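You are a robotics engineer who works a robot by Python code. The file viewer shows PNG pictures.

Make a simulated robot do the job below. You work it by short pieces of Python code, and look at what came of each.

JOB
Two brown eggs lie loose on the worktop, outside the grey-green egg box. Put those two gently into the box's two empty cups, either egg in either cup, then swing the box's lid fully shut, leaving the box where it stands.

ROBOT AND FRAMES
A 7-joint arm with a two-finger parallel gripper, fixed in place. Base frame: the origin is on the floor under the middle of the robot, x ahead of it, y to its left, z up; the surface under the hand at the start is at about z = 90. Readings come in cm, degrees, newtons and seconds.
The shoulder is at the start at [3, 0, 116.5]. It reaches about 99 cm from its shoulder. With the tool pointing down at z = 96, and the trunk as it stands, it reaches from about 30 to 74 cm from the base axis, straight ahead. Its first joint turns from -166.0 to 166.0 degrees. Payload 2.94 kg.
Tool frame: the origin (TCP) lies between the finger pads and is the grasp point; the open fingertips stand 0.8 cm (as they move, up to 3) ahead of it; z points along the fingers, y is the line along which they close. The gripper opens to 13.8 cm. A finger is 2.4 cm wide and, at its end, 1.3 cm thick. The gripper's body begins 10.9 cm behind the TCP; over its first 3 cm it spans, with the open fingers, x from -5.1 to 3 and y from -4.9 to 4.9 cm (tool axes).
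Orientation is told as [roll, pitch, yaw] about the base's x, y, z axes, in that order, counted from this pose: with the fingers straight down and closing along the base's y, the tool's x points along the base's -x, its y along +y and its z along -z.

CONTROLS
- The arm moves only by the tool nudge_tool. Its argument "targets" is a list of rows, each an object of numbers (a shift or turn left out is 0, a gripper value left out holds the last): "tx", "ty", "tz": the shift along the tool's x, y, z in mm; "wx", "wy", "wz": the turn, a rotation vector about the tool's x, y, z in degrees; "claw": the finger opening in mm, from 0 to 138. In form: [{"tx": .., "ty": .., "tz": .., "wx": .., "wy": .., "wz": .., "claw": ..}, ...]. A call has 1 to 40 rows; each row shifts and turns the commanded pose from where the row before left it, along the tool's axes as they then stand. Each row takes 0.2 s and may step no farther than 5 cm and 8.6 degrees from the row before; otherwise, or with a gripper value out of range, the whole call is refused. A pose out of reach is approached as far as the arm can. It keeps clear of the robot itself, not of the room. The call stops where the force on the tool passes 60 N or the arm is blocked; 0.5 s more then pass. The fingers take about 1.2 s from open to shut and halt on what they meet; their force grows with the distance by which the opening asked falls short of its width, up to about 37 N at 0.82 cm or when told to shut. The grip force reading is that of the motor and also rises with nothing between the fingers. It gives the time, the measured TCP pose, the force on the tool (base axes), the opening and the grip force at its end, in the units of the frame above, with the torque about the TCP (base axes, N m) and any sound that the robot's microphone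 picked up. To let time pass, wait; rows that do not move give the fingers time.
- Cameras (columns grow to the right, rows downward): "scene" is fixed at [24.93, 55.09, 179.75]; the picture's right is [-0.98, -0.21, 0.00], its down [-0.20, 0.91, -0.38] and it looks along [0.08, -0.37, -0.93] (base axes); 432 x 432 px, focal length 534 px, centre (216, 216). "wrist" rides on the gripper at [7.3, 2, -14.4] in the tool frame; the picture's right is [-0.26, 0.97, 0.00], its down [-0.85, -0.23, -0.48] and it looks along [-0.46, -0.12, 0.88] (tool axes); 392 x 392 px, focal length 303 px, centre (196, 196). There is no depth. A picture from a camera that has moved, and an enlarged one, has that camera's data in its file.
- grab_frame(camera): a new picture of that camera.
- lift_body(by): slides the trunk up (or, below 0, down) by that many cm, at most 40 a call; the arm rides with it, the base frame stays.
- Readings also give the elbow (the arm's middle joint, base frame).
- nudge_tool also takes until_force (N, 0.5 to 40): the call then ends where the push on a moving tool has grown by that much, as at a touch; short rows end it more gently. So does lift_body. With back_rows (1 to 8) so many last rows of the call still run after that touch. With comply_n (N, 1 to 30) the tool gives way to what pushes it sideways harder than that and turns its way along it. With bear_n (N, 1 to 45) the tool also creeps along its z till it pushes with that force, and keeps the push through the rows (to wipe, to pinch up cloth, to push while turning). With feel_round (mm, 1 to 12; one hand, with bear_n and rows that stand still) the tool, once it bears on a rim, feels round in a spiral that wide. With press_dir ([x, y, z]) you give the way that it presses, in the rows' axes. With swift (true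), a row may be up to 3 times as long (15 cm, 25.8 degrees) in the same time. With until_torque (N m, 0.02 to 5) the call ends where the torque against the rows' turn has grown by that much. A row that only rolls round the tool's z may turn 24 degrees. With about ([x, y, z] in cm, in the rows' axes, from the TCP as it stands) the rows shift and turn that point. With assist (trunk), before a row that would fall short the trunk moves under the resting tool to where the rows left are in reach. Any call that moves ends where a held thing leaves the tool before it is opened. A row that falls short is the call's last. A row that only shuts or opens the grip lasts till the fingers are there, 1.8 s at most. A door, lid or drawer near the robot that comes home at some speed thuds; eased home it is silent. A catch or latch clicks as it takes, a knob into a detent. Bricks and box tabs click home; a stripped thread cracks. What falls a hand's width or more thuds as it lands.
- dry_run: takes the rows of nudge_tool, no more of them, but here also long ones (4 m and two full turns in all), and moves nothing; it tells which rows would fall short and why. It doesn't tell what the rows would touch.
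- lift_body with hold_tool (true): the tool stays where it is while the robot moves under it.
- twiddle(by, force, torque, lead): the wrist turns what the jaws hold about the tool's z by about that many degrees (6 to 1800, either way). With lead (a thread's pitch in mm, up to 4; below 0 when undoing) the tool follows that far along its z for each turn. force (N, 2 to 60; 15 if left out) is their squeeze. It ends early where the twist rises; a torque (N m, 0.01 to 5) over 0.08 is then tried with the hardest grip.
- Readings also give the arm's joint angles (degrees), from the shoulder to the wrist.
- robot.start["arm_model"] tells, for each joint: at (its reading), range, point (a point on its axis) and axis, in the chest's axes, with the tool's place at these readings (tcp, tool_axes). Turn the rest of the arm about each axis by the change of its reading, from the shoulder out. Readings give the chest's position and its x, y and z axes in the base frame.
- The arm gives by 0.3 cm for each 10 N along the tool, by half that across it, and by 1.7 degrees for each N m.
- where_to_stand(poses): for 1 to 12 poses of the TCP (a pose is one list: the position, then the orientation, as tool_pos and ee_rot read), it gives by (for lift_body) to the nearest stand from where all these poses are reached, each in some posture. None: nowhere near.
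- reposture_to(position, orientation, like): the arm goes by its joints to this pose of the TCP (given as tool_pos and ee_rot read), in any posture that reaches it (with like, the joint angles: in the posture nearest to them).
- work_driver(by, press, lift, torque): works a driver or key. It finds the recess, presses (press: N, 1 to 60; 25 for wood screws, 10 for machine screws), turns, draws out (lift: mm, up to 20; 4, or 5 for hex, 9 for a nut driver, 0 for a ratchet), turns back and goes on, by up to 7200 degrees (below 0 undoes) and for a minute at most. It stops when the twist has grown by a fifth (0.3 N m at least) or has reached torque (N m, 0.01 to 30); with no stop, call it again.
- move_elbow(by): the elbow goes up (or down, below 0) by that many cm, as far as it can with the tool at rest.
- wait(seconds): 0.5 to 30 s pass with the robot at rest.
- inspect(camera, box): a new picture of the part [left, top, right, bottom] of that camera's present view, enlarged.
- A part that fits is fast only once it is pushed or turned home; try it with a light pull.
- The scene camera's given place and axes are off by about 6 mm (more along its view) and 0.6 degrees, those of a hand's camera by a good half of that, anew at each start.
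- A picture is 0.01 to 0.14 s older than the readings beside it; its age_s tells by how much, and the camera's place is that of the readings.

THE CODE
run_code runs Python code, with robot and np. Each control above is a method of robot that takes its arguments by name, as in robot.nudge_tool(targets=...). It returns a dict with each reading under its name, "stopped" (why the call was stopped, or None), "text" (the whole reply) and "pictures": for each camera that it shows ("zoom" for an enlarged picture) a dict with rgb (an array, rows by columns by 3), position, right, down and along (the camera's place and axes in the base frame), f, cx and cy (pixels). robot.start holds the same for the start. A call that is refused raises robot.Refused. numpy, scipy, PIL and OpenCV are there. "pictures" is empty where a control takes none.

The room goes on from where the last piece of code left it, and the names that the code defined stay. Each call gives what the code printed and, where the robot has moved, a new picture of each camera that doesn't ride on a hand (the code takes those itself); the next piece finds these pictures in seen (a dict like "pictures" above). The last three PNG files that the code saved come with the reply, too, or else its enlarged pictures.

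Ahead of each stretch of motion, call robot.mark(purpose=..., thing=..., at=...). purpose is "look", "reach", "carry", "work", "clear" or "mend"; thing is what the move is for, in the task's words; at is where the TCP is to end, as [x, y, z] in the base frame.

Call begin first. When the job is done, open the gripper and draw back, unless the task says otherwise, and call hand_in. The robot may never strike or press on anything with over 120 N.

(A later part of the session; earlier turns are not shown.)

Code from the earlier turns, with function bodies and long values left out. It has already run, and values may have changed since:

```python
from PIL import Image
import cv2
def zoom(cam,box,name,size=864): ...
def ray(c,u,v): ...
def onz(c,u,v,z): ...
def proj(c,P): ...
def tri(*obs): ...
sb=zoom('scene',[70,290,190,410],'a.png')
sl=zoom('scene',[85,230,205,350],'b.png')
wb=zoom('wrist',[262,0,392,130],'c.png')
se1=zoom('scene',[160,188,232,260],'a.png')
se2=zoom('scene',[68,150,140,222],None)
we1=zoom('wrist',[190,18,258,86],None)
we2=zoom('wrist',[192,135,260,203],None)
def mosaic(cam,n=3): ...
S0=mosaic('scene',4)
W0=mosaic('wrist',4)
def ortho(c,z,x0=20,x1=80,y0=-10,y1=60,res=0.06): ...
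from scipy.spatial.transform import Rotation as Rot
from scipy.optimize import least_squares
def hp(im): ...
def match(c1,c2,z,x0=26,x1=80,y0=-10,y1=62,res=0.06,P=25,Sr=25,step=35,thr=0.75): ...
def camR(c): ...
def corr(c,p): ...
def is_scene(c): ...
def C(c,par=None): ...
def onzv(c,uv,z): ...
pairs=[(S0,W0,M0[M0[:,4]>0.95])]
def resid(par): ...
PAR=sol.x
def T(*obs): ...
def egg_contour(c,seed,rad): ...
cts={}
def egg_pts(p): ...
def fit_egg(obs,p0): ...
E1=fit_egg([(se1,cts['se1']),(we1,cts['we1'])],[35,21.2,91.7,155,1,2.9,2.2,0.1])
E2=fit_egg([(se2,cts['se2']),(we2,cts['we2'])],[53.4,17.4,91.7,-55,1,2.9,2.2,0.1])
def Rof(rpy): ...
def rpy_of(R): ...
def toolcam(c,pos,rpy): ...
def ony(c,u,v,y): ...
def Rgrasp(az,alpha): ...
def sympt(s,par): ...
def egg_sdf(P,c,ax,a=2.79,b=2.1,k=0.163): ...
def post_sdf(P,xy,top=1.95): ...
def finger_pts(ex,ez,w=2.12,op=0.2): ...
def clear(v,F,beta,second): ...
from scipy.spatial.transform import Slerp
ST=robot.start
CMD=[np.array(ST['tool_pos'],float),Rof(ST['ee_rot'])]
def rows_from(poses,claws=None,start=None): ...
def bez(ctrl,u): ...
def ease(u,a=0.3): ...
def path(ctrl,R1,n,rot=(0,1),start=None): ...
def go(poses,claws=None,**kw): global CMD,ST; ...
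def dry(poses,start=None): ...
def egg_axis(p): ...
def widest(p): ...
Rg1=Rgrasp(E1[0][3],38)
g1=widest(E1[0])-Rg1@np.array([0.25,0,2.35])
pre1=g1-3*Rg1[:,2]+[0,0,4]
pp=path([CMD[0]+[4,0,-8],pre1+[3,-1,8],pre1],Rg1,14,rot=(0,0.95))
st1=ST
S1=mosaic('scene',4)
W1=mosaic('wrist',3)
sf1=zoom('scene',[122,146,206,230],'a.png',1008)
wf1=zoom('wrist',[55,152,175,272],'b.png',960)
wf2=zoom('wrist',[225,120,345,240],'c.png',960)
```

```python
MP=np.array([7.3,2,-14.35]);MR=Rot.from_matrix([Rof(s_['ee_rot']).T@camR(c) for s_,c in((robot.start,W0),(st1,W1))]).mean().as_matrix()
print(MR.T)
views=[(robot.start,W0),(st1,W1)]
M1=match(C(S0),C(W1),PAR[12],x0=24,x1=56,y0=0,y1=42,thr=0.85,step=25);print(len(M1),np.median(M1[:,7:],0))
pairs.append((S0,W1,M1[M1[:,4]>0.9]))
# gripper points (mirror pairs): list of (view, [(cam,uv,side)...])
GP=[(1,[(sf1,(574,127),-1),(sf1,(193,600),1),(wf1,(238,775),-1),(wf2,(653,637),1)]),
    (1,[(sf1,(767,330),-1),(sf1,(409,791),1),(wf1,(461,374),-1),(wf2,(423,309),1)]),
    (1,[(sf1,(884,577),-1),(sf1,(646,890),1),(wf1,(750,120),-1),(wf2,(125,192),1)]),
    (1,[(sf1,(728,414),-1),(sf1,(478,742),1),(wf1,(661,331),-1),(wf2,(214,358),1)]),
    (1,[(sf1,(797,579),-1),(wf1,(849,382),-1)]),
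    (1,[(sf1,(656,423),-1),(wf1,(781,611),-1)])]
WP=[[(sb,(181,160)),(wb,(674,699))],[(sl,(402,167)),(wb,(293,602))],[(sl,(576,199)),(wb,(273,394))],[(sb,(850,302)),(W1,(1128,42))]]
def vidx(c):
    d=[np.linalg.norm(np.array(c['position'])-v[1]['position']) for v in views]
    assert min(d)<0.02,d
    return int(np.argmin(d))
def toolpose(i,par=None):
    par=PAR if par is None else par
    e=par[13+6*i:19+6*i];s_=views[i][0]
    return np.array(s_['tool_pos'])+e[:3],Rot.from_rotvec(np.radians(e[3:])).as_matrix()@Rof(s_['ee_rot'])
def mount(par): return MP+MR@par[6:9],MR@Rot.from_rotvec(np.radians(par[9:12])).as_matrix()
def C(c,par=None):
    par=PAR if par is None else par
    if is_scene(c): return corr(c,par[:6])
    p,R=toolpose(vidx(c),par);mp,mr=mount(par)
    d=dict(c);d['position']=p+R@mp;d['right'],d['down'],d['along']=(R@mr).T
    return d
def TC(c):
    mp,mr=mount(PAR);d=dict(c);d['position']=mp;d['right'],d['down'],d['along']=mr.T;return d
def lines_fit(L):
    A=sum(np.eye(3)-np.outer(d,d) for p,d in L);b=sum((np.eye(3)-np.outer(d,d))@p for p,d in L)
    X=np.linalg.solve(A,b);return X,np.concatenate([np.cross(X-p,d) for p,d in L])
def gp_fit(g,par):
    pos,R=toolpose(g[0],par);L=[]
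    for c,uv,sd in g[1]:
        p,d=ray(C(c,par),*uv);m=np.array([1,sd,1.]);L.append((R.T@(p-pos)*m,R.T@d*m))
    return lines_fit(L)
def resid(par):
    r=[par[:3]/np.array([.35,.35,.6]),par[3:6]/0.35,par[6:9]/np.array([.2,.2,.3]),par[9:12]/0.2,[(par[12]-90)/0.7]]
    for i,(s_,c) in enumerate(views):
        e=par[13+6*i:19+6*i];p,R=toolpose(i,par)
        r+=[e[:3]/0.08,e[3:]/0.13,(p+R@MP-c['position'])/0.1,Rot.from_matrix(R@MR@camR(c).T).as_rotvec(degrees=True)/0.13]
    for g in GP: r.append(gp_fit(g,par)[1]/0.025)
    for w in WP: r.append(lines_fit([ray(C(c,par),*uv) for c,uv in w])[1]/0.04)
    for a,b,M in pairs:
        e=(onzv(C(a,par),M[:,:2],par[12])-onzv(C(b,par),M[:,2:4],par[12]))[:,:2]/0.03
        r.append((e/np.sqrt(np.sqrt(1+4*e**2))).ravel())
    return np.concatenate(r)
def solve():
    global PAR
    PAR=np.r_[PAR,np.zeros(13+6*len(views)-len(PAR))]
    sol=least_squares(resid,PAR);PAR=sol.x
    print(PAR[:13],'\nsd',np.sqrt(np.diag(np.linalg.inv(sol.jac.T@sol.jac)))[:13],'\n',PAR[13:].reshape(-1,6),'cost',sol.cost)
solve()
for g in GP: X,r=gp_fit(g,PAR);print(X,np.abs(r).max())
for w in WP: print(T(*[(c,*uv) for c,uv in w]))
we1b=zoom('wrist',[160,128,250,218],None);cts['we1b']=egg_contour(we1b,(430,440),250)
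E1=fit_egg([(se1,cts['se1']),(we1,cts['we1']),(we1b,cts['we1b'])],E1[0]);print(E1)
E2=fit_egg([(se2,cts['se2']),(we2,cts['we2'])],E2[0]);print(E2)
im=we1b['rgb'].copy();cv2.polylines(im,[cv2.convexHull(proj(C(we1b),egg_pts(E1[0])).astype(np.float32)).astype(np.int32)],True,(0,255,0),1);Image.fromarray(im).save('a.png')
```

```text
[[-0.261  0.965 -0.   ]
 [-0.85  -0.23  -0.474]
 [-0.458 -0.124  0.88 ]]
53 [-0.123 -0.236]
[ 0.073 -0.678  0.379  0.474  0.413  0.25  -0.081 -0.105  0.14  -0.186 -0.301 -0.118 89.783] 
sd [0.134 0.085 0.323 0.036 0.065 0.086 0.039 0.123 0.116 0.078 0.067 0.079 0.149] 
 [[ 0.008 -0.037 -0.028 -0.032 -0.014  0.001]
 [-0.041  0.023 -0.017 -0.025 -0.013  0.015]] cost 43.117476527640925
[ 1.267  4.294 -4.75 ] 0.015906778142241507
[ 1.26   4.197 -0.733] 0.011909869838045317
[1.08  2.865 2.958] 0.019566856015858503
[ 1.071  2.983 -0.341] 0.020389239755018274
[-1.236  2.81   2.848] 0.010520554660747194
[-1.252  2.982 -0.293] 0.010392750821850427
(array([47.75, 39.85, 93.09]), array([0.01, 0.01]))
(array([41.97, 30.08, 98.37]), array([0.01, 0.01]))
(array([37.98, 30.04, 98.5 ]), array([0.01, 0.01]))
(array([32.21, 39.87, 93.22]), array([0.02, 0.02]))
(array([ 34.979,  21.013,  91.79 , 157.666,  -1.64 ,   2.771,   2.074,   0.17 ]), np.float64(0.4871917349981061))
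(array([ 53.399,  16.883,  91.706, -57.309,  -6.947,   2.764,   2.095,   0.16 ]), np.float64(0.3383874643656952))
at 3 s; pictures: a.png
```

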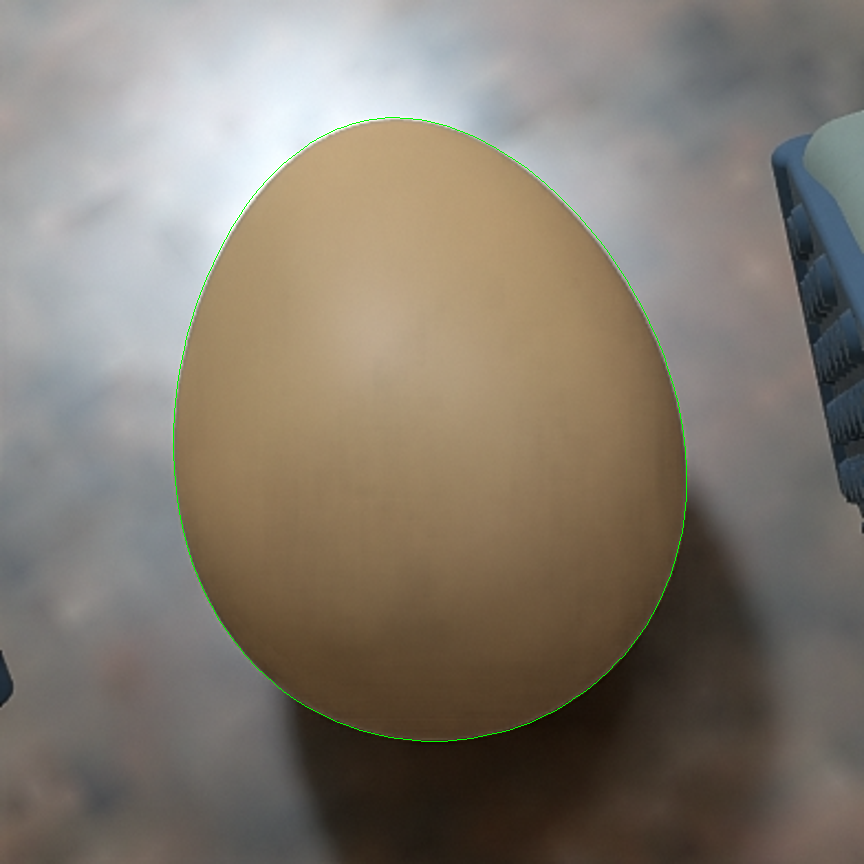

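```python
CMD=list(toolpose(1))
CT=np.array([0.08,0,2.33])
Rg1=Rgrasp(E1[0][3],38)
g1=widest(E1[0])-Rg1@CT
robot.mark(purpose='reach',thing='near brown egg',at=[float(v) for v in g1])
go(path([g1+[0.6,-0.25,2.5],g1],Rg1,6))
st2=ST;W2=mosaic('wrist',3);views.append((st2,W2));PAR=np.r_[PAR,np.zeros(6)]
M2=match(C(S0),C(W2),PAR[12],x0=24,x1=56,y0=0,y1=42,thr=0.85,step=20);print(len(M2),np.median(M2[:,7:],0))
pairs.append((S0,W2,M2[M2[:,4]>0.9]));solve()
Image.fromarray(W2['rgb']).save('a.png')
E1=fit_egg([(se1,cts['se1']),(we1,cts['we1']),(we1b,cts['we1b'])],E1[0]);print(E1)
p,R=toolpose(2);print('egg widest in tool',R.T@(widest(E1[0])-p),R.T@egg_axis(E1[0]))
sg=zoom('scene',[155,180,227,252],'b.png')
```

```text
time_s: 4.6
tool_pos: [37.11, 20.32, 93.05]
ee_rot: [0.0, 52.1, -22.3]
wrist_force: [0.2, 0.2, -0.2]
wrist_torque: [0.0, 0.0, 0.0]
grip_width: 5.56
gripper_force: 0.0
joint angles: [-12.3, 53.7, 0.5, 88.2, 26.8, 85.1, 21.0]
elbow: [33.34, 6.79, 134.9]
joints allow a turn about the tool's z of: [170.0, -260.0]
trunk travel left (down, up): [-38.6, 6.8]
chest position: [-0.0, -0.05, 116.51]
chest axes: [[1.0, 0.0, 0.0], [0.0, 1.0, 0.0], [0.0, 0.0, 1.0]]
stopped None cmd [37.12  20.133 93.174] [ -0.     52.    -22.334]
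43 [-0.051  0.079]
[ 0.06  -0.689  0.458  0.476  0.411  0.244 -0.076 -0.102  0.164 -0.189 -0.312 -0.1   89.823] 
sd [0.124 0.078 0.279 0.035 0.061 0.079 0.036 0.117 0.101 0.073 0.059 0.075 0.124] 
 [[ 0.011 -0.028 -0.03  -0.03  -0.01   0.028]
 [-0.036  0.028  0.015 -0.012 -0.007  0.03 ]
 [-0.009 -0.057 -0.06  -0.     0.05  -0.069]] cost 45.52436868701412
(array([ 34.991,  21.015,  91.826, 157.673,  -1.659,   2.768,   2.072,   0.17 ]), np.float64(0.4888821449792502))
egg widest in tool [ 0.2   -0.106  2.134] [ 0.591 -0.001  0.807]
at 5 s; pictures: scene, a.png, b.png
```

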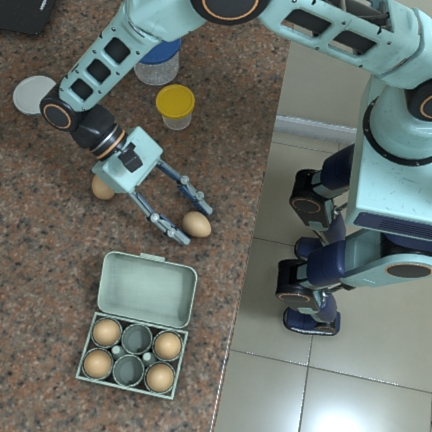

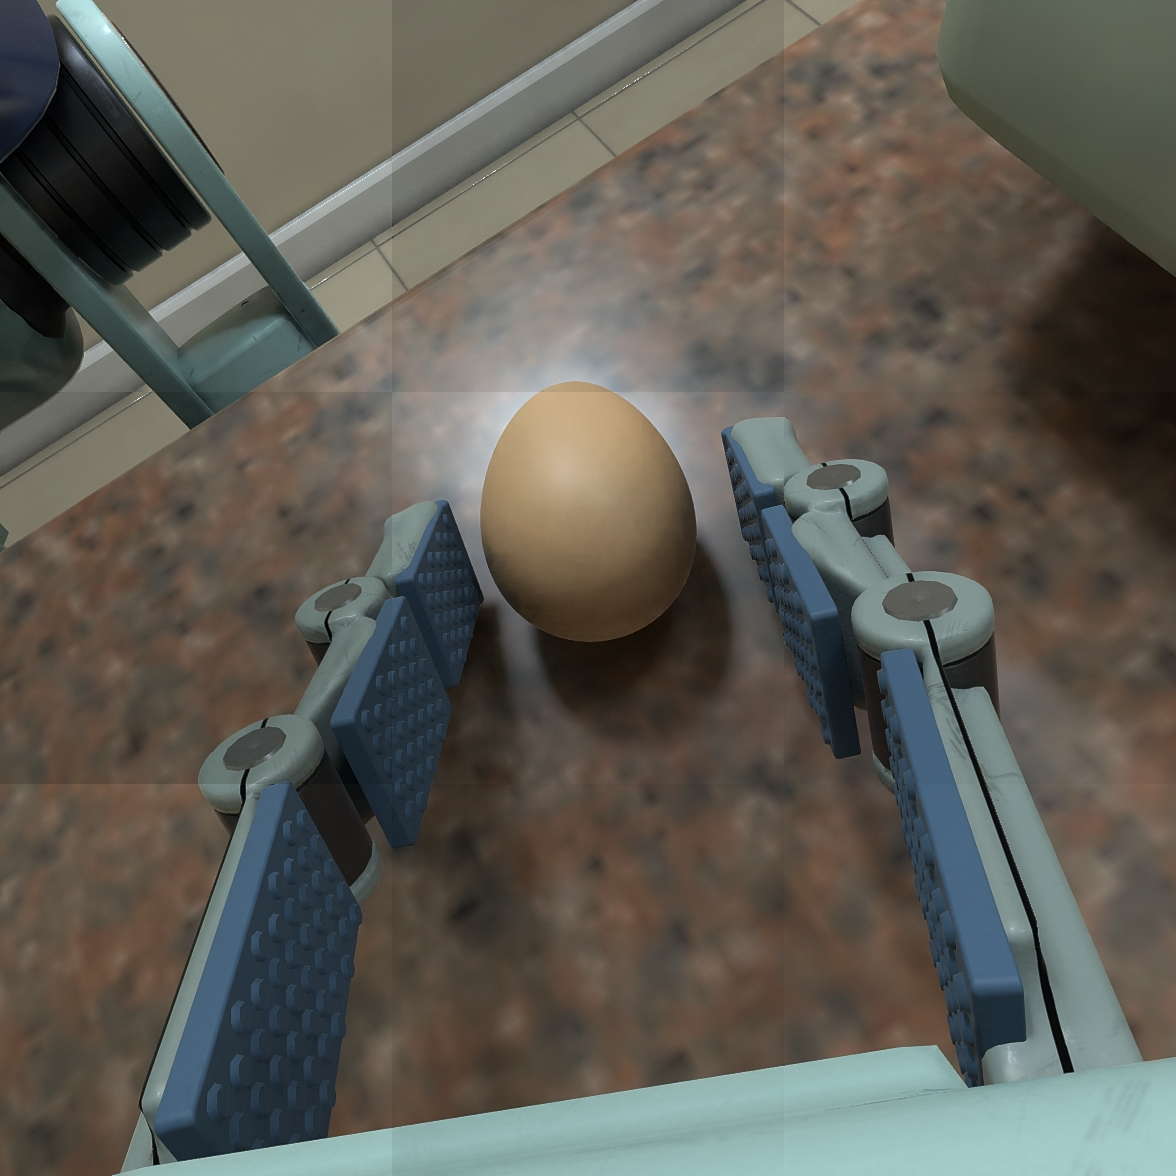

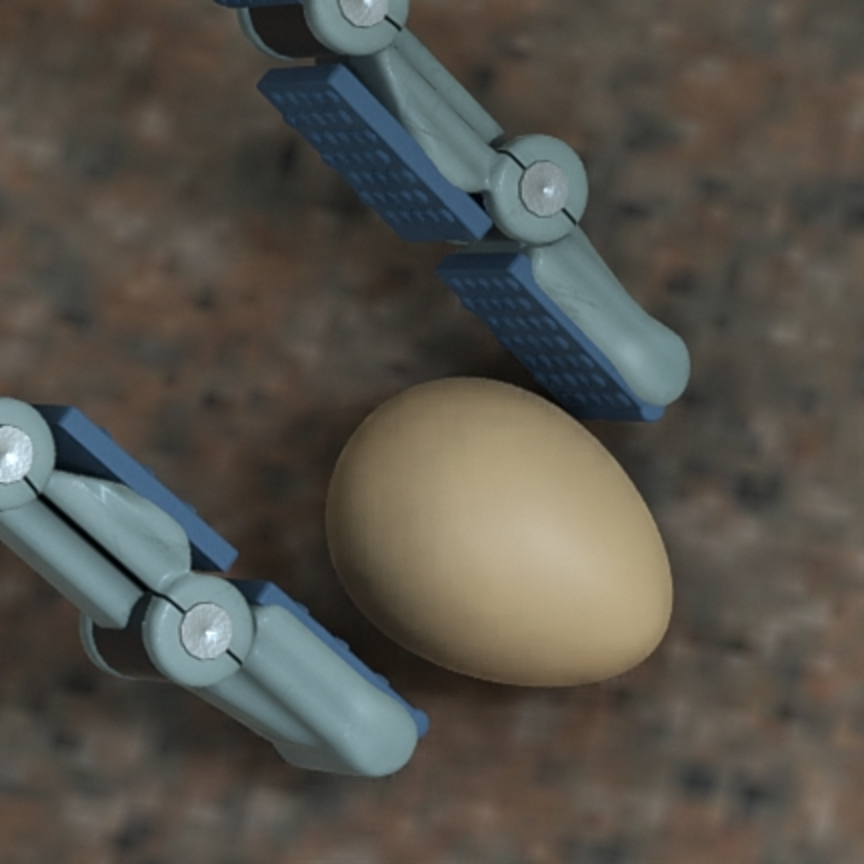

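```python
q=CMD[0]+CMD[1]@np.array([0,-0.1,-0.1])
go([(q,CMD[1])]*4,[50,44,40,40])
wg=zoom('wrist',[125,105,265,245],'a.png')
sg=zoom('scene',[155,180,227,252],'b.png')
```

```text
time_s: 5.7
tool_pos: [37.06, 20.19, 93.21]
ee_rot: [0.2, 52.0, -22.3]
wrist_force: [-0.3, 0.7, 0.2]
mean force: [0.03, 0.14, -0.22]
wrist_torque: [0.03, 0.01, 0.02]
grip_width: 4.01
gripper_force: 0.2
joint angles: [-12.2, 53.4, 0.4, 88.6, 26.7, 85.1, 20.9]
elbow: [32.94, 6.49, 135.41]
joints allow a turn about the tool's z of: [170.0, -260.0]
trunk travel left (down, up): [-38.6, 6.8]
chest position: [-0.0, -0.05, 116.51]
chest axes: [[1.0, 0.0, 0.0], [0.0, 1.0, 0.0], [0.0, 0.0, 1.0]]
stopped None cmd [37.155 20.011 93.235] [ -0.     52.    -22.334]
at 6 s; pictures: scene, a.png, b.png
```

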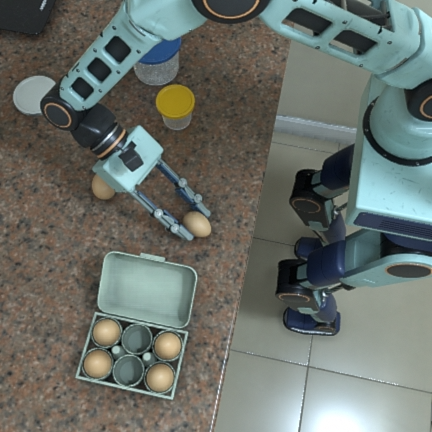

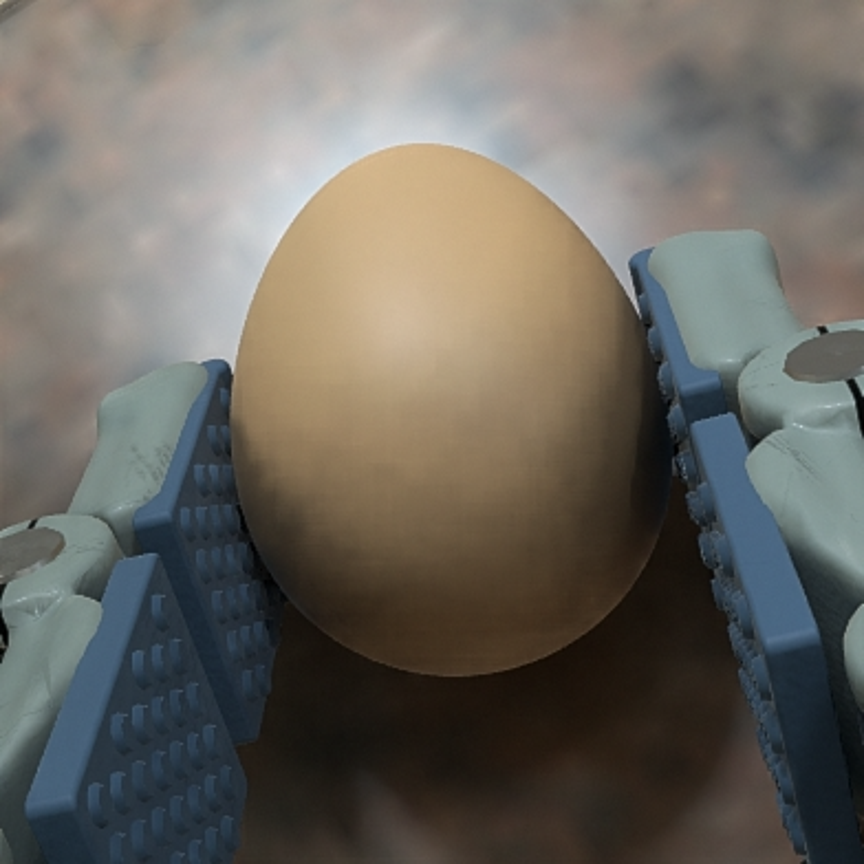

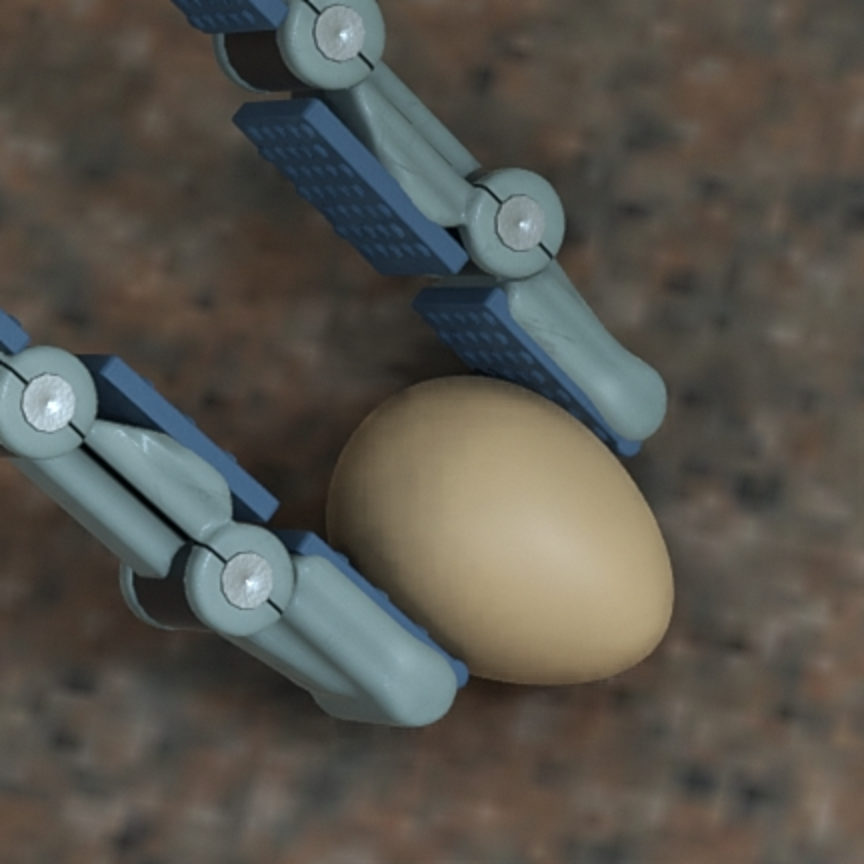

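```python
go([(CMD[0],CMD[1])]*2,[37,37])
wg=zoom('wrist',[125,105,265,245],'a.png')
sg=zoom('scene',[155,180,227,252],'b.png')
```

```text
time_s: 6.5
tool_pos: [37.07, 20.2, 93.21]
ee_rot: [0.2, 52.0, -22.3]
wrist_force: [0.0, 1.2, 0.0]
mean force: [0.0, 0.37, 0.15]
wrist_torque: [-0.02, -0.03, 0.01]
grip_width: 4.01
gripper_force: 8.4
joint angles: [-12.2, 53.4, 0.4, 88.6, 26.7, 85.1, 20.9]
elbow: [32.94, 6.49, 135.41]
joints allow a turn about the tool's z of: [170.0, -260.0]
trunk travel left (down, up): [-38.6, 6.8]
chest position: [-0.0, -0.05, 116.51]
chest axes: [[1.0, 0.0, 0.0], [0.0, 1.0, 0.0], [0.0, 0.0, 1.0]]
stopped None cmd [37.155 20.011 93.235] [ -0.     52.    -22.334]
at 7 s; pictures: scene, a.png, b.png
```

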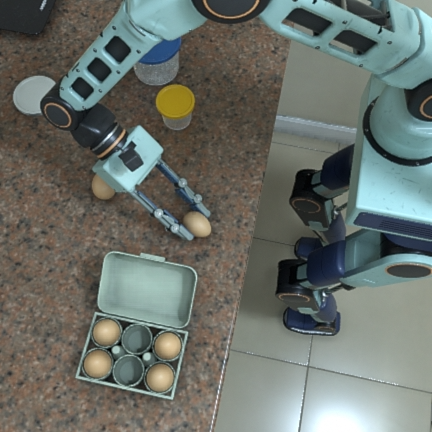

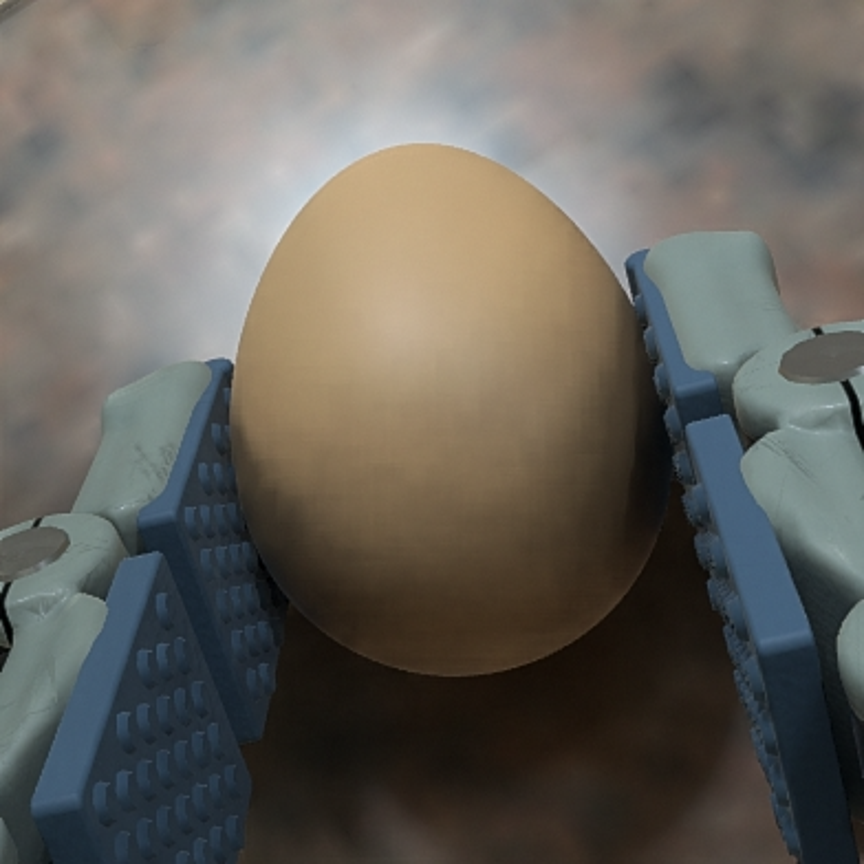

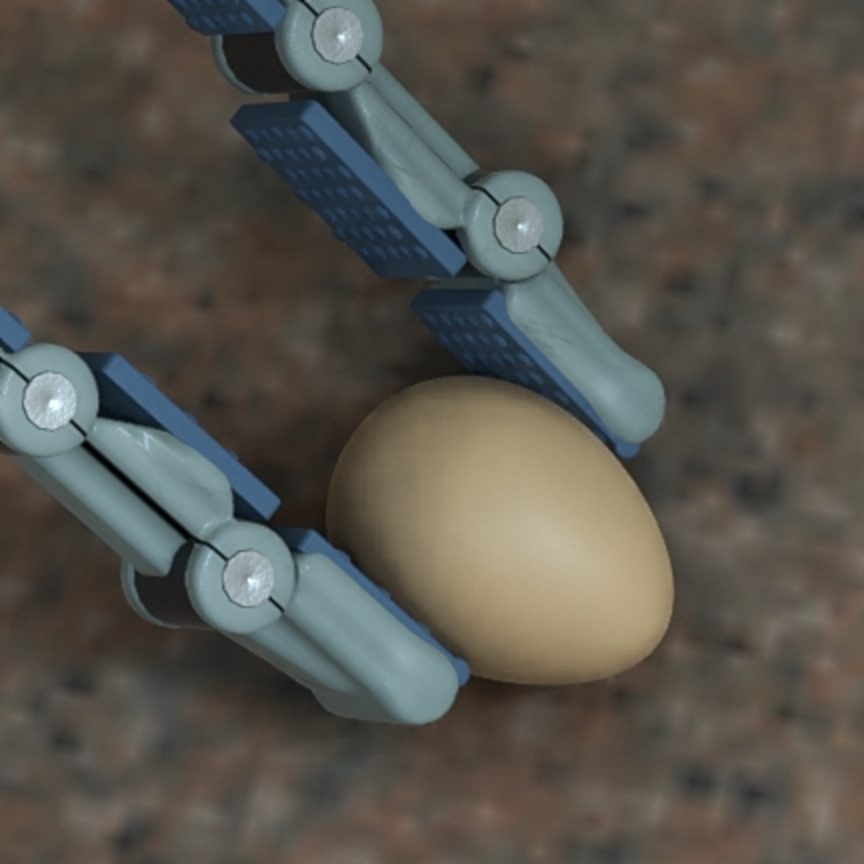

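```python
def boxgeo():
    global zrim,cupN,cupF
    zrim=PAR[12]+3.2
    cupN=onz(C(sb),483,356,zrim);cupF=onz(C(sb),423,580,zrim);print('cups',cupN,cupF)
boxgeo()
CMD=[CMD[0]+np.array([-0.04,0.14,-0.1]),CMD[1]]
CT1=np.array([0.2,0,2.23])
Rp1=Rof([0,-28,0])
fin1=cupF+[0,0,1.3]-Rp1@CT1
ab1=fin1+[0,0,4.5]
pp=path([CMD[0]+[0,-1,12],CMD[0]+[1,3,20],ab1+[0,-5,10],ab1],Rp1,20,rot=(0.1,0.95))
for p,R in pp: print(p+R@CT1,rpy_of(R))
dry(pp)
robot.mark(purpose='carry',thing='near brown egg to the outer empty cup',at=[float(v) for v in fin1])
go(pp)
st3=ST;W3=mosaic('wrist',3)
Image.fromarray(W3['rgb']).save('a.png')
s3=zoom('scene',[60,280,200,420],'b.png')
```

```text
cups [39.947 42.644 93.023] [39.969 47.568 93.023]
[35.376 20.843 92.205] [ -0.     52.    -22.334]
[35.379 20.788 93.049] [ -0.     52.    -22.334]
[35.405 20.736 94.397] [  0.204  51.35  -22.021]
[35.476 20.76  96.169] [  0.767  49.394 -21.128]
[35.613 20.985 98.268] [  1.562  46.124 -19.775]
[ 35.834  21.592 100.556] [  2.431  41.528 -18.101]
[ 36.145  22.689 102.672] [  3.228  35.596 -16.226]
[ 36.523  24.245 104.368] [  3.802  28.861 -14.359]
[ 36.936  26.249 105.64 ] [  4.108  22.107 -12.665]
[ 37.375  28.654 106.466] [  4.195  15.349 -11.075]
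[ 37.825  31.389 106.826] [ 4.092  8.59  -9.535]
[ 38.275  34.357 106.71 ] [ 3.807  1.837 -7.999]
[ 38.713  37.437 106.108] [ 3.341 -4.906 -6.424]
[ 39.127  40.482 105.02 ] [  2.679 -11.627  -4.768]
[ 39.466  43.097 103.595] [  1.909 -17.544  -3.196]
[ 39.705  45.002 102.125] [  1.169 -22.131  -1.874]
[ 39.859  46.276 100.794] [  0.553 -25.396  -0.86 ]
[39.943 47.046 99.739] [  0.144 -27.35   -0.22 ]
[39.969 47.446 99.06 ] [  0. -28.   0.]
[39.969 47.568 98.823] [  0. -28.   0.]
max step 32.86256036224493 6.937141239503931
every row is in reach
time_s: 10.9
tool_pos: [39.08, 47.71, 100.96]
ee_rot: [0.4, -27.7, -0.3]
wrist_force: [-0.1, -1.1, -1.3]
wrist_torque: [0.03, 0.01, 0.0]
grip_width: 4.01
gripper_force: 8.0
joint angles: [-70.5, 35.2, -9.3, 93.6, -29.1, 42.1, 83.8]
elbow: [11.58, 21.97, 144.32]
joints allow a turn about the tool's z of: [140.0, -280.0]
trunk travel left (down, up): [-38.6, 6.8]
chest position: [-0.0, -0.04, 116.54]
chest axes: [[1.0, 0.0, 0.0], [0.0, 1.0, -0.0001], [0.0, 0.0001, 1.0]]
stopped None cmd [ 39.099  47.568 100.886] [  0. -28.   0.]
at 11 s; pictures: scene, a.png, b.png
```

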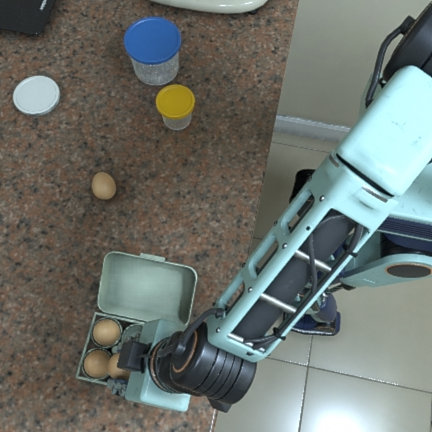

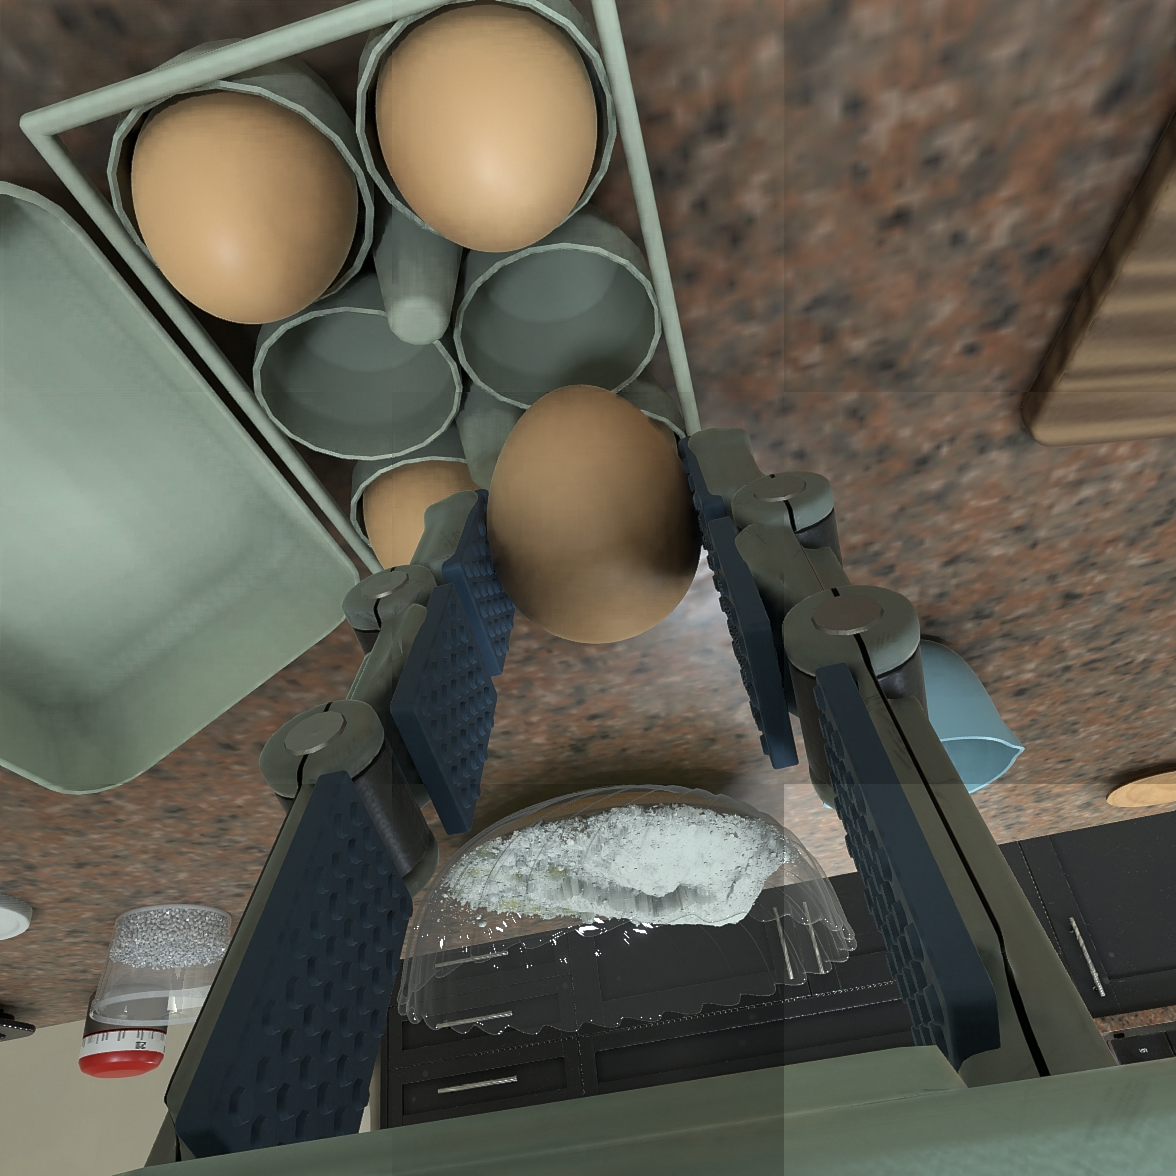

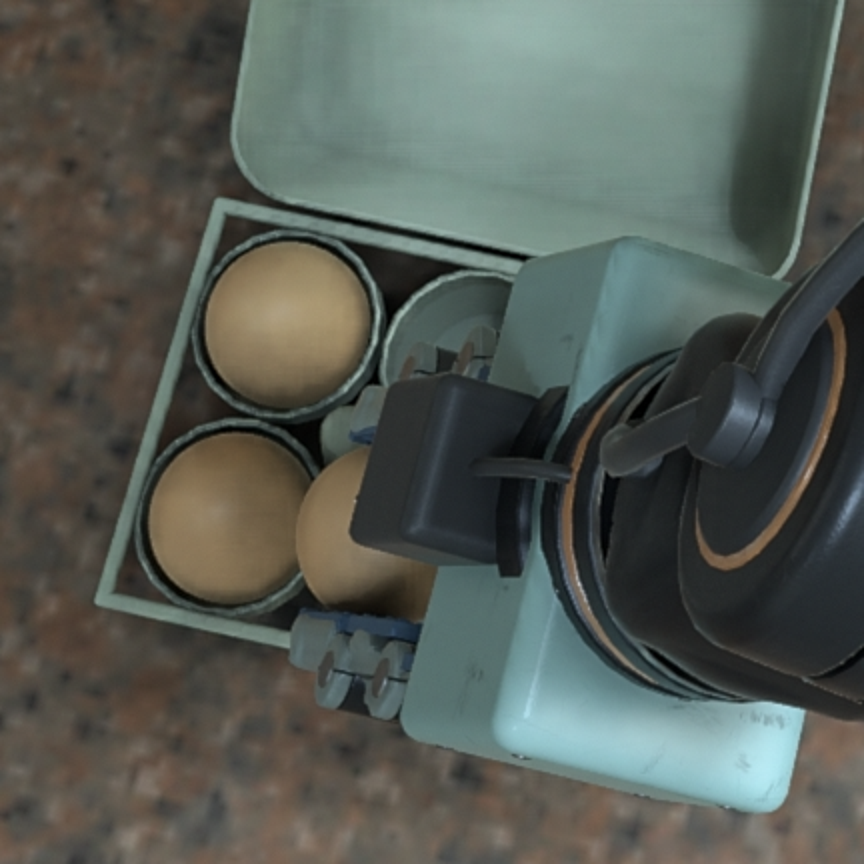

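```python
def addview(st,W,**kw):
    global PAR
    views.append((st,W));PAR=np.r_[PAR,np.zeros(6)]
    M=match(C(S0),C(W),PAR[12],thr=0.85,step=25,**kw);print(len(M),np.median(M[:,7:],0))
    pairs.append((S0,W,M[M[:,4]>0.9]))
addview(st3,W3,x0=24,x1=70,y0=25,y1=64)
WP[3].append((W3,(21,122)))
solve();boxgeo()
for w in WP: print(T(*[(c,*uv) for c,uv in w]))
print('post top',T((sb,553,479),(W3,418,321)))
w3=zoom('wrist',[75,55,245,225],None,1020)
def circ(c,r,n=64): 
    t=np.linspace(0,2*np.pi,n);return np.array(c)+r*np.stack([np.cos(t),np.sin(t),0*t],1)
def draw(im,c,P,col=(0,255,0),hull=False):
    uv=(proj(c,P)-0.5).astype(np.float32)
    if hull: uv=cv2.convexHull(uv)
    cv2.polylines(im,[(uv*16).astype(np.int32)],True,col,1,cv2.LINE_AA,4)
im=w3['rgb'].copy();im2=sb['rgb'].copy()
for i_,c_ in((im,C(w3)),(im2,C(sb))):
    for cc in (cupN,cupF):
        draw(i_,c_,circ(cc,2.3));draw(i_,c_,circ(cc+[0,0,-2.9],1.85),(255,0,0))
def egg_from(wid,ax,shape): return [*(wid+0.43*ax),np.degrees(np.arctan2(ax[1],ax[0])),np.degrees(np.arcsin(ax[2])),*shape]
ax1=np.array([0.591,0,0.807])
draw(im,TC(w3),egg_pts(egg_from(CT1,ax1,E1[0][5:])),hull=True)
Image.fromarray(im).save('a.png');Image.fromarray(im2).save('b.png')
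```

```text
19 [0.177 0.074]
[ 0.082 -0.702  0.484  0.472  0.412  0.262 -0.094 -0.154  0.132 -0.18  -0.314 -0.094 89.903] 
sd [0.104 0.07  0.172 0.035 0.059 0.069 0.026 0.071 0.072 0.065 0.057 0.069 0.068] 
 [[ 0.042 -0.013 -0.013 -0.029 -0.029  0.018]
 [-0.043  0.03   0.013 -0.011 -0.011  0.016]
 [-0.013 -0.055 -0.055 -0.     0.052 -0.078]
 [-0.039 -0.079 -0.005  0.006 -0.014  0.051]] cost 90.6463899346661
cups [39.916 42.633 93.103] [39.94  47.551 93.103]
(array([47.71, 39.82, 93.2 ]), array([0.01, 0.01]))
(array([41.94, 30.07, 98.47]), array([0.01, 0.01]))
(array([37.96, 30.04, 98.6 ]), array([0.01, 0.01]))
(array([32.2 , 39.87, 93.3 ]), array([0.04, 0.02, 0.03]))
post top (array([37.52, 45.03, 94.47]), array([0.01, 0.01]))
at 11 s; pictures: a.png, b.png
```

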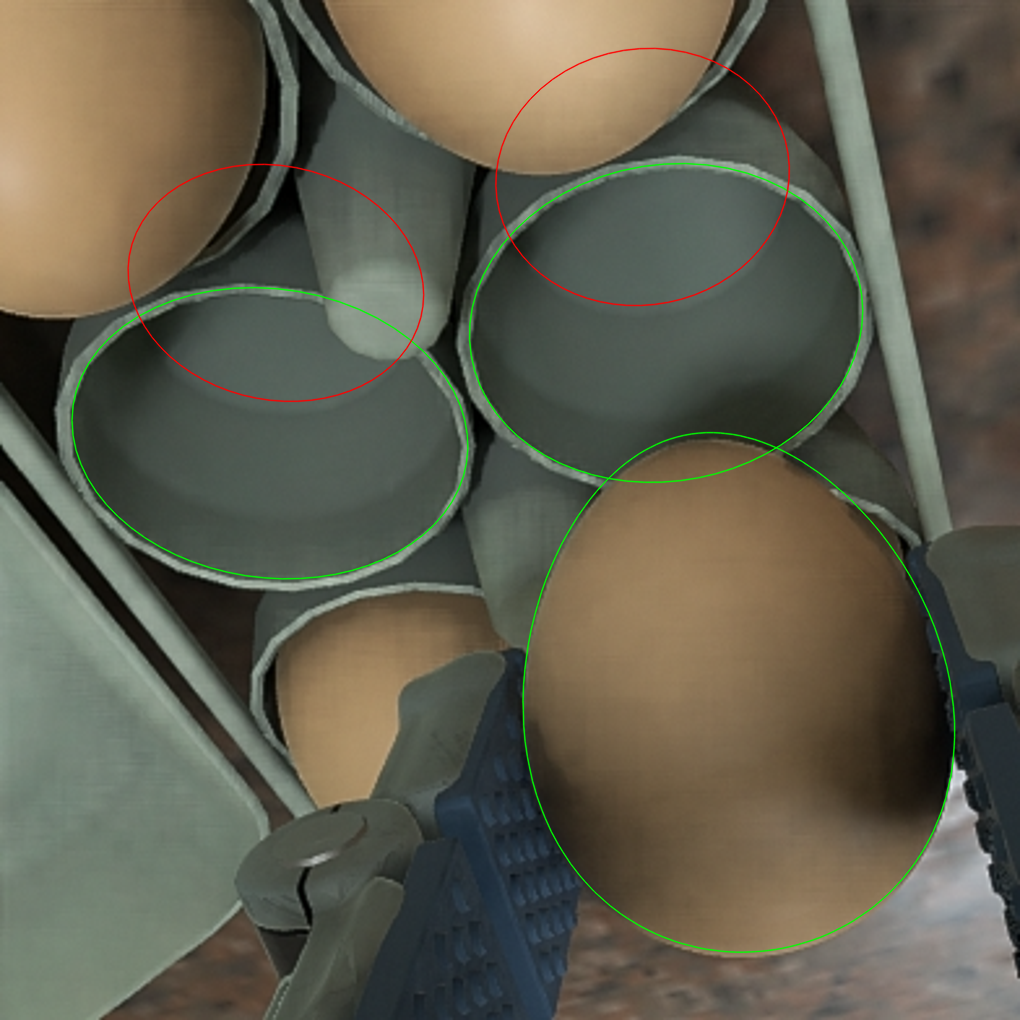

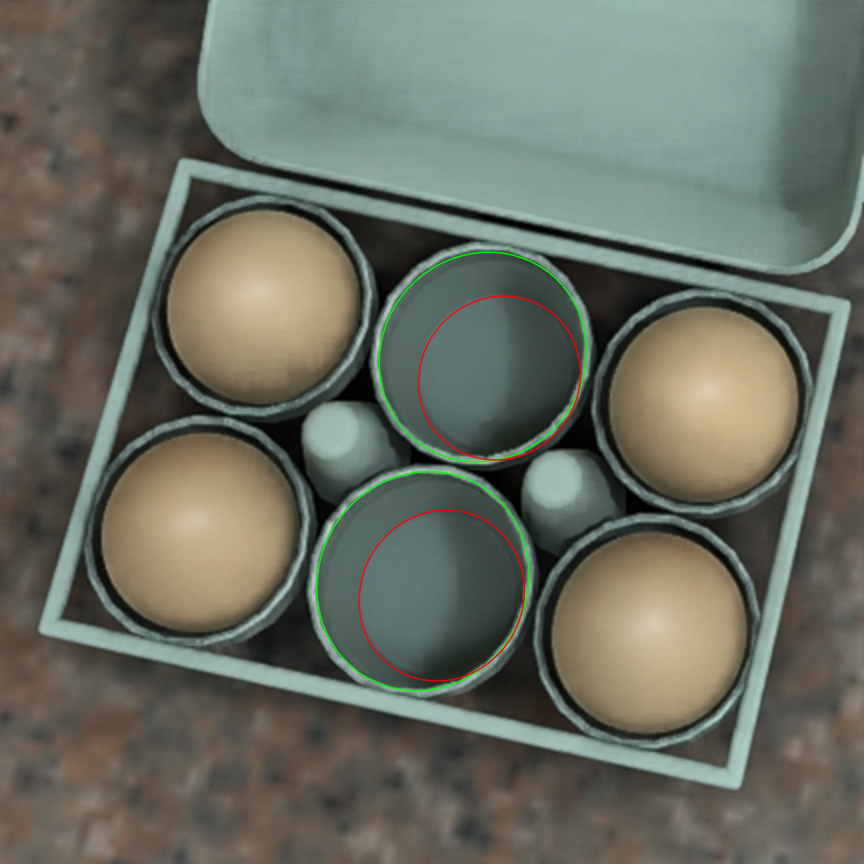

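```python
CMD=list(toolpose(3))
CT1=np.array([0.16,0,2.22])
Rp1=Rof([0,-27,0])
fin1=cupF+[0.03,0,1.27]-Rp1@CT1
robot.mark(purpose='carry',thing='near brown egg into the outer empty cup',at=[float(v) for v in fin1])
go(path([fin1+[0,0,3],fin1+[0,0,1],fin1],Rp1,11,rot=(0,0.5)),until_force=3)
st4=ST;W4=mosaic('wrist',3)
Image.fromarray(W4['rgb']).save('a.png')
addview(st4,W4,x0=24,x1=70,y0=25,y1=64);solve();boxgeo()
p,R=toolpose(4);print('egg widest rel cup',p+R@CT1-cupF)
w4=zoom('wrist',[115,85,275,245],'b.png')
```

```text
time_s: 13.6
tool_pos: [39.33, 47.53, 96.56]
ee_rot: [-0.2, -27.3, 0.1]
wrist_force: [-0.1, -0.6, 0.3]
wrist_torque: [0.02, 0.0, 0.0]
grip_width: 4.01
gripper_force: 8.6
joint angles: [-70.7, 39.7, -10.1, 94.0, -29.8, 38.1, 85.8]
elbow: [12.02, 23.78, 142.27]
joints allow a turn about the tool's z of: [140.0, -280.0]
trunk travel left (down, up): [-38.6, 6.8]
chest position: [-0.0, -0.04, 116.54]
chest axes: [[1.0, 0.0, 0.0], [0.0, 1.0, -0.0001], [0.0, 0.0001, 1.0]]
stopped None cmd [39.105 47.551 96.423] [ -0. -27.   0.]
17 [0.016 0.033]
[ 0.082 -0.719  0.465  0.479  0.398  0.241 -0.084 -0.13   0.099 -0.169 -0.345 -0.097 89.931] 
sd [0.102 0.068 0.149 0.034 0.058 0.066 0.024 0.062 0.063 0.06  0.054 0.067 0.057] 
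 [[ 0.066 -0.019 -0.023 -0.015 -0.05   0.052]
 [-0.044  0.031  0.015  0.004 -0.02   0.028]
 [-0.015 -0.055 -0.052  0.012  0.052 -0.069]
 [-0.018 -0.083 -0.002  0.002 -0.023  0.057]
 [-0.029  0.015  0.033 -0.036  0.026 -0.064]] cost 93.03067713266032
cups [39.933 42.624 93.131] [39.955 47.541 93.131]
egg widest rel cup [ 0.221 -0.005  1.416]
at 14 s; pictures: scene, a.png, b.png
```

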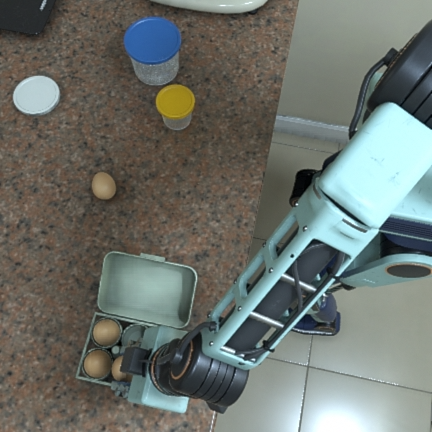

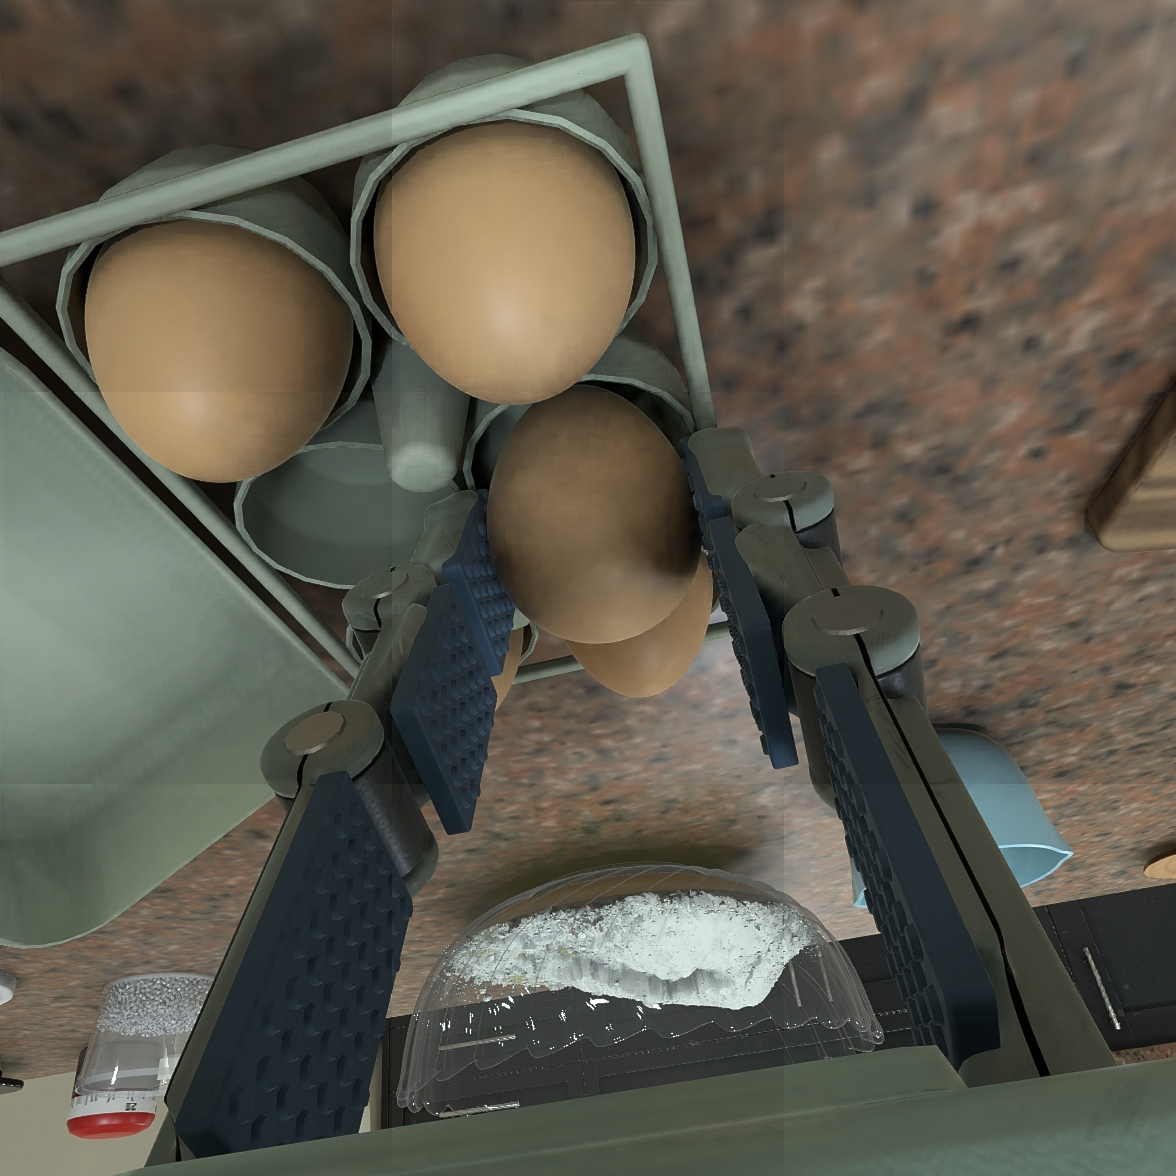

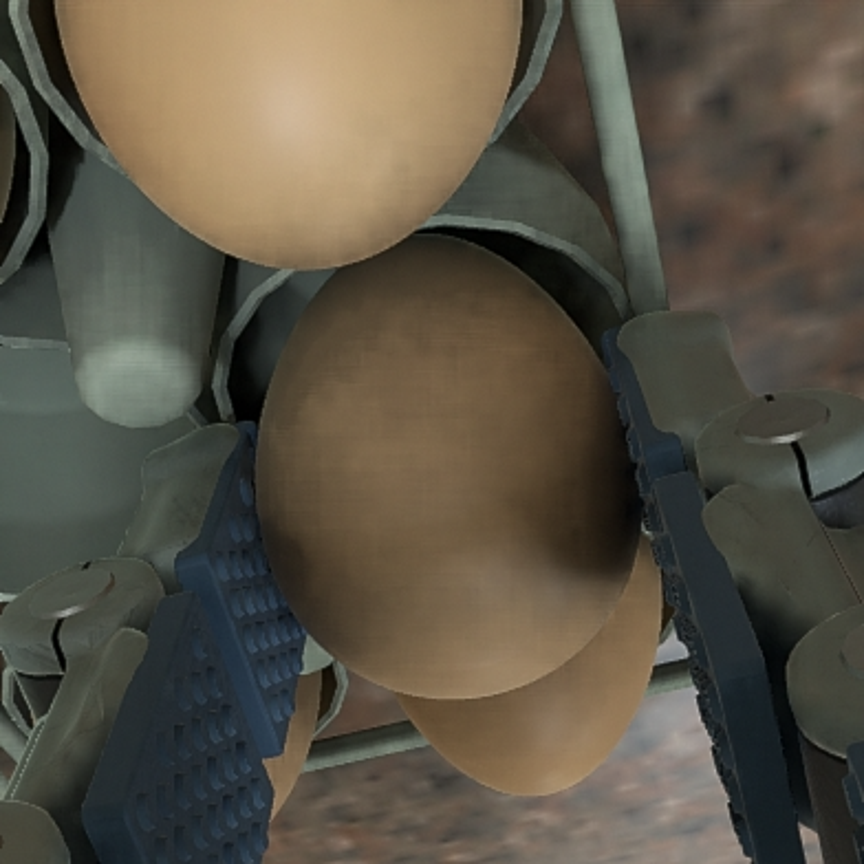

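```python
q=CMD[0]+np.array([-0.15,0,-0.27])
go(path([q],CMD[1],3),until_force=2)
go([(CMD[0],CMD[1])]*3,[40,40,40])
w4=zoom('wrist',[115,85,275,245],'b.png')
```

```text
time_s: 14.7
tool_pos: [39.28, 47.58, 96.51]
ee_rot: [-0.2, -27.3, 0.1]
wrist_force: [0.3, 0.1, 0.5]
wrist_torque: [0.06, 0.0, 0.02]
grip_width: 4.01
gripper_force: 7.8
joint angles: [-70.8, 39.6, -10.1, 94.2, -29.8, 38.1, 85.9]
elbow: [11.8, 23.57, 142.44]
joints allow a turn about the tool's z of: [140.0, -280.0]
trunk travel left (down, up): [-38.6, 6.8]
chest position: [-0.01, -0.05, 116.54]
chest axes: [[1.0, 0.0, 0.0001], [0.0, 1.0, 0.0], [-0.0001, 0.0, 1.0]]
stopped in row 3: the force on the tool changed by as much as was asked; the commanded pose now lies on the row's line, as far along as the tool got
stopped stopped in row 3: the force on the tool changed by as much as was asked; the commanded pose now lies on the row's line, as far along as the tool got cmd [38.955 47.551 96.153] [ -0. -27.   0.]
time_s: 15.4
tool_pos: [39.3, 47.59, 96.51]
ee_rot: [-0.2, -27.3, 0.1]
wrist_force: [-0.3, -0.3, 0.4]
mean force: [-0.29, -0.09, 0.22]
wrist_torque: [0.02, 0.0, 0.01]
grip_width: 4.01
gripper_force: 8.0
joint angles: [-70.7, 39.6, -10.1, 94.2, -29.8, 38.1, 85.9]
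elbow: [11.8, 23.57, 142.44]
joints allow a turn about the tool's z of: [140.0, -280.0]
trunk travel left (down, up): [-38.6, 6.8]
chest position: [-0.0, -0.05, 116.54]
chest axes: [[1.0, 0.0, 0.0], [0.0, 1.0, 0.0], [0.0, 0.0, 1.0]]
stopped None cmd [39.28 47.58 96.51] [ -0.2 -27.3   0.1]
at 15 s; pictures: scene, b.png
```

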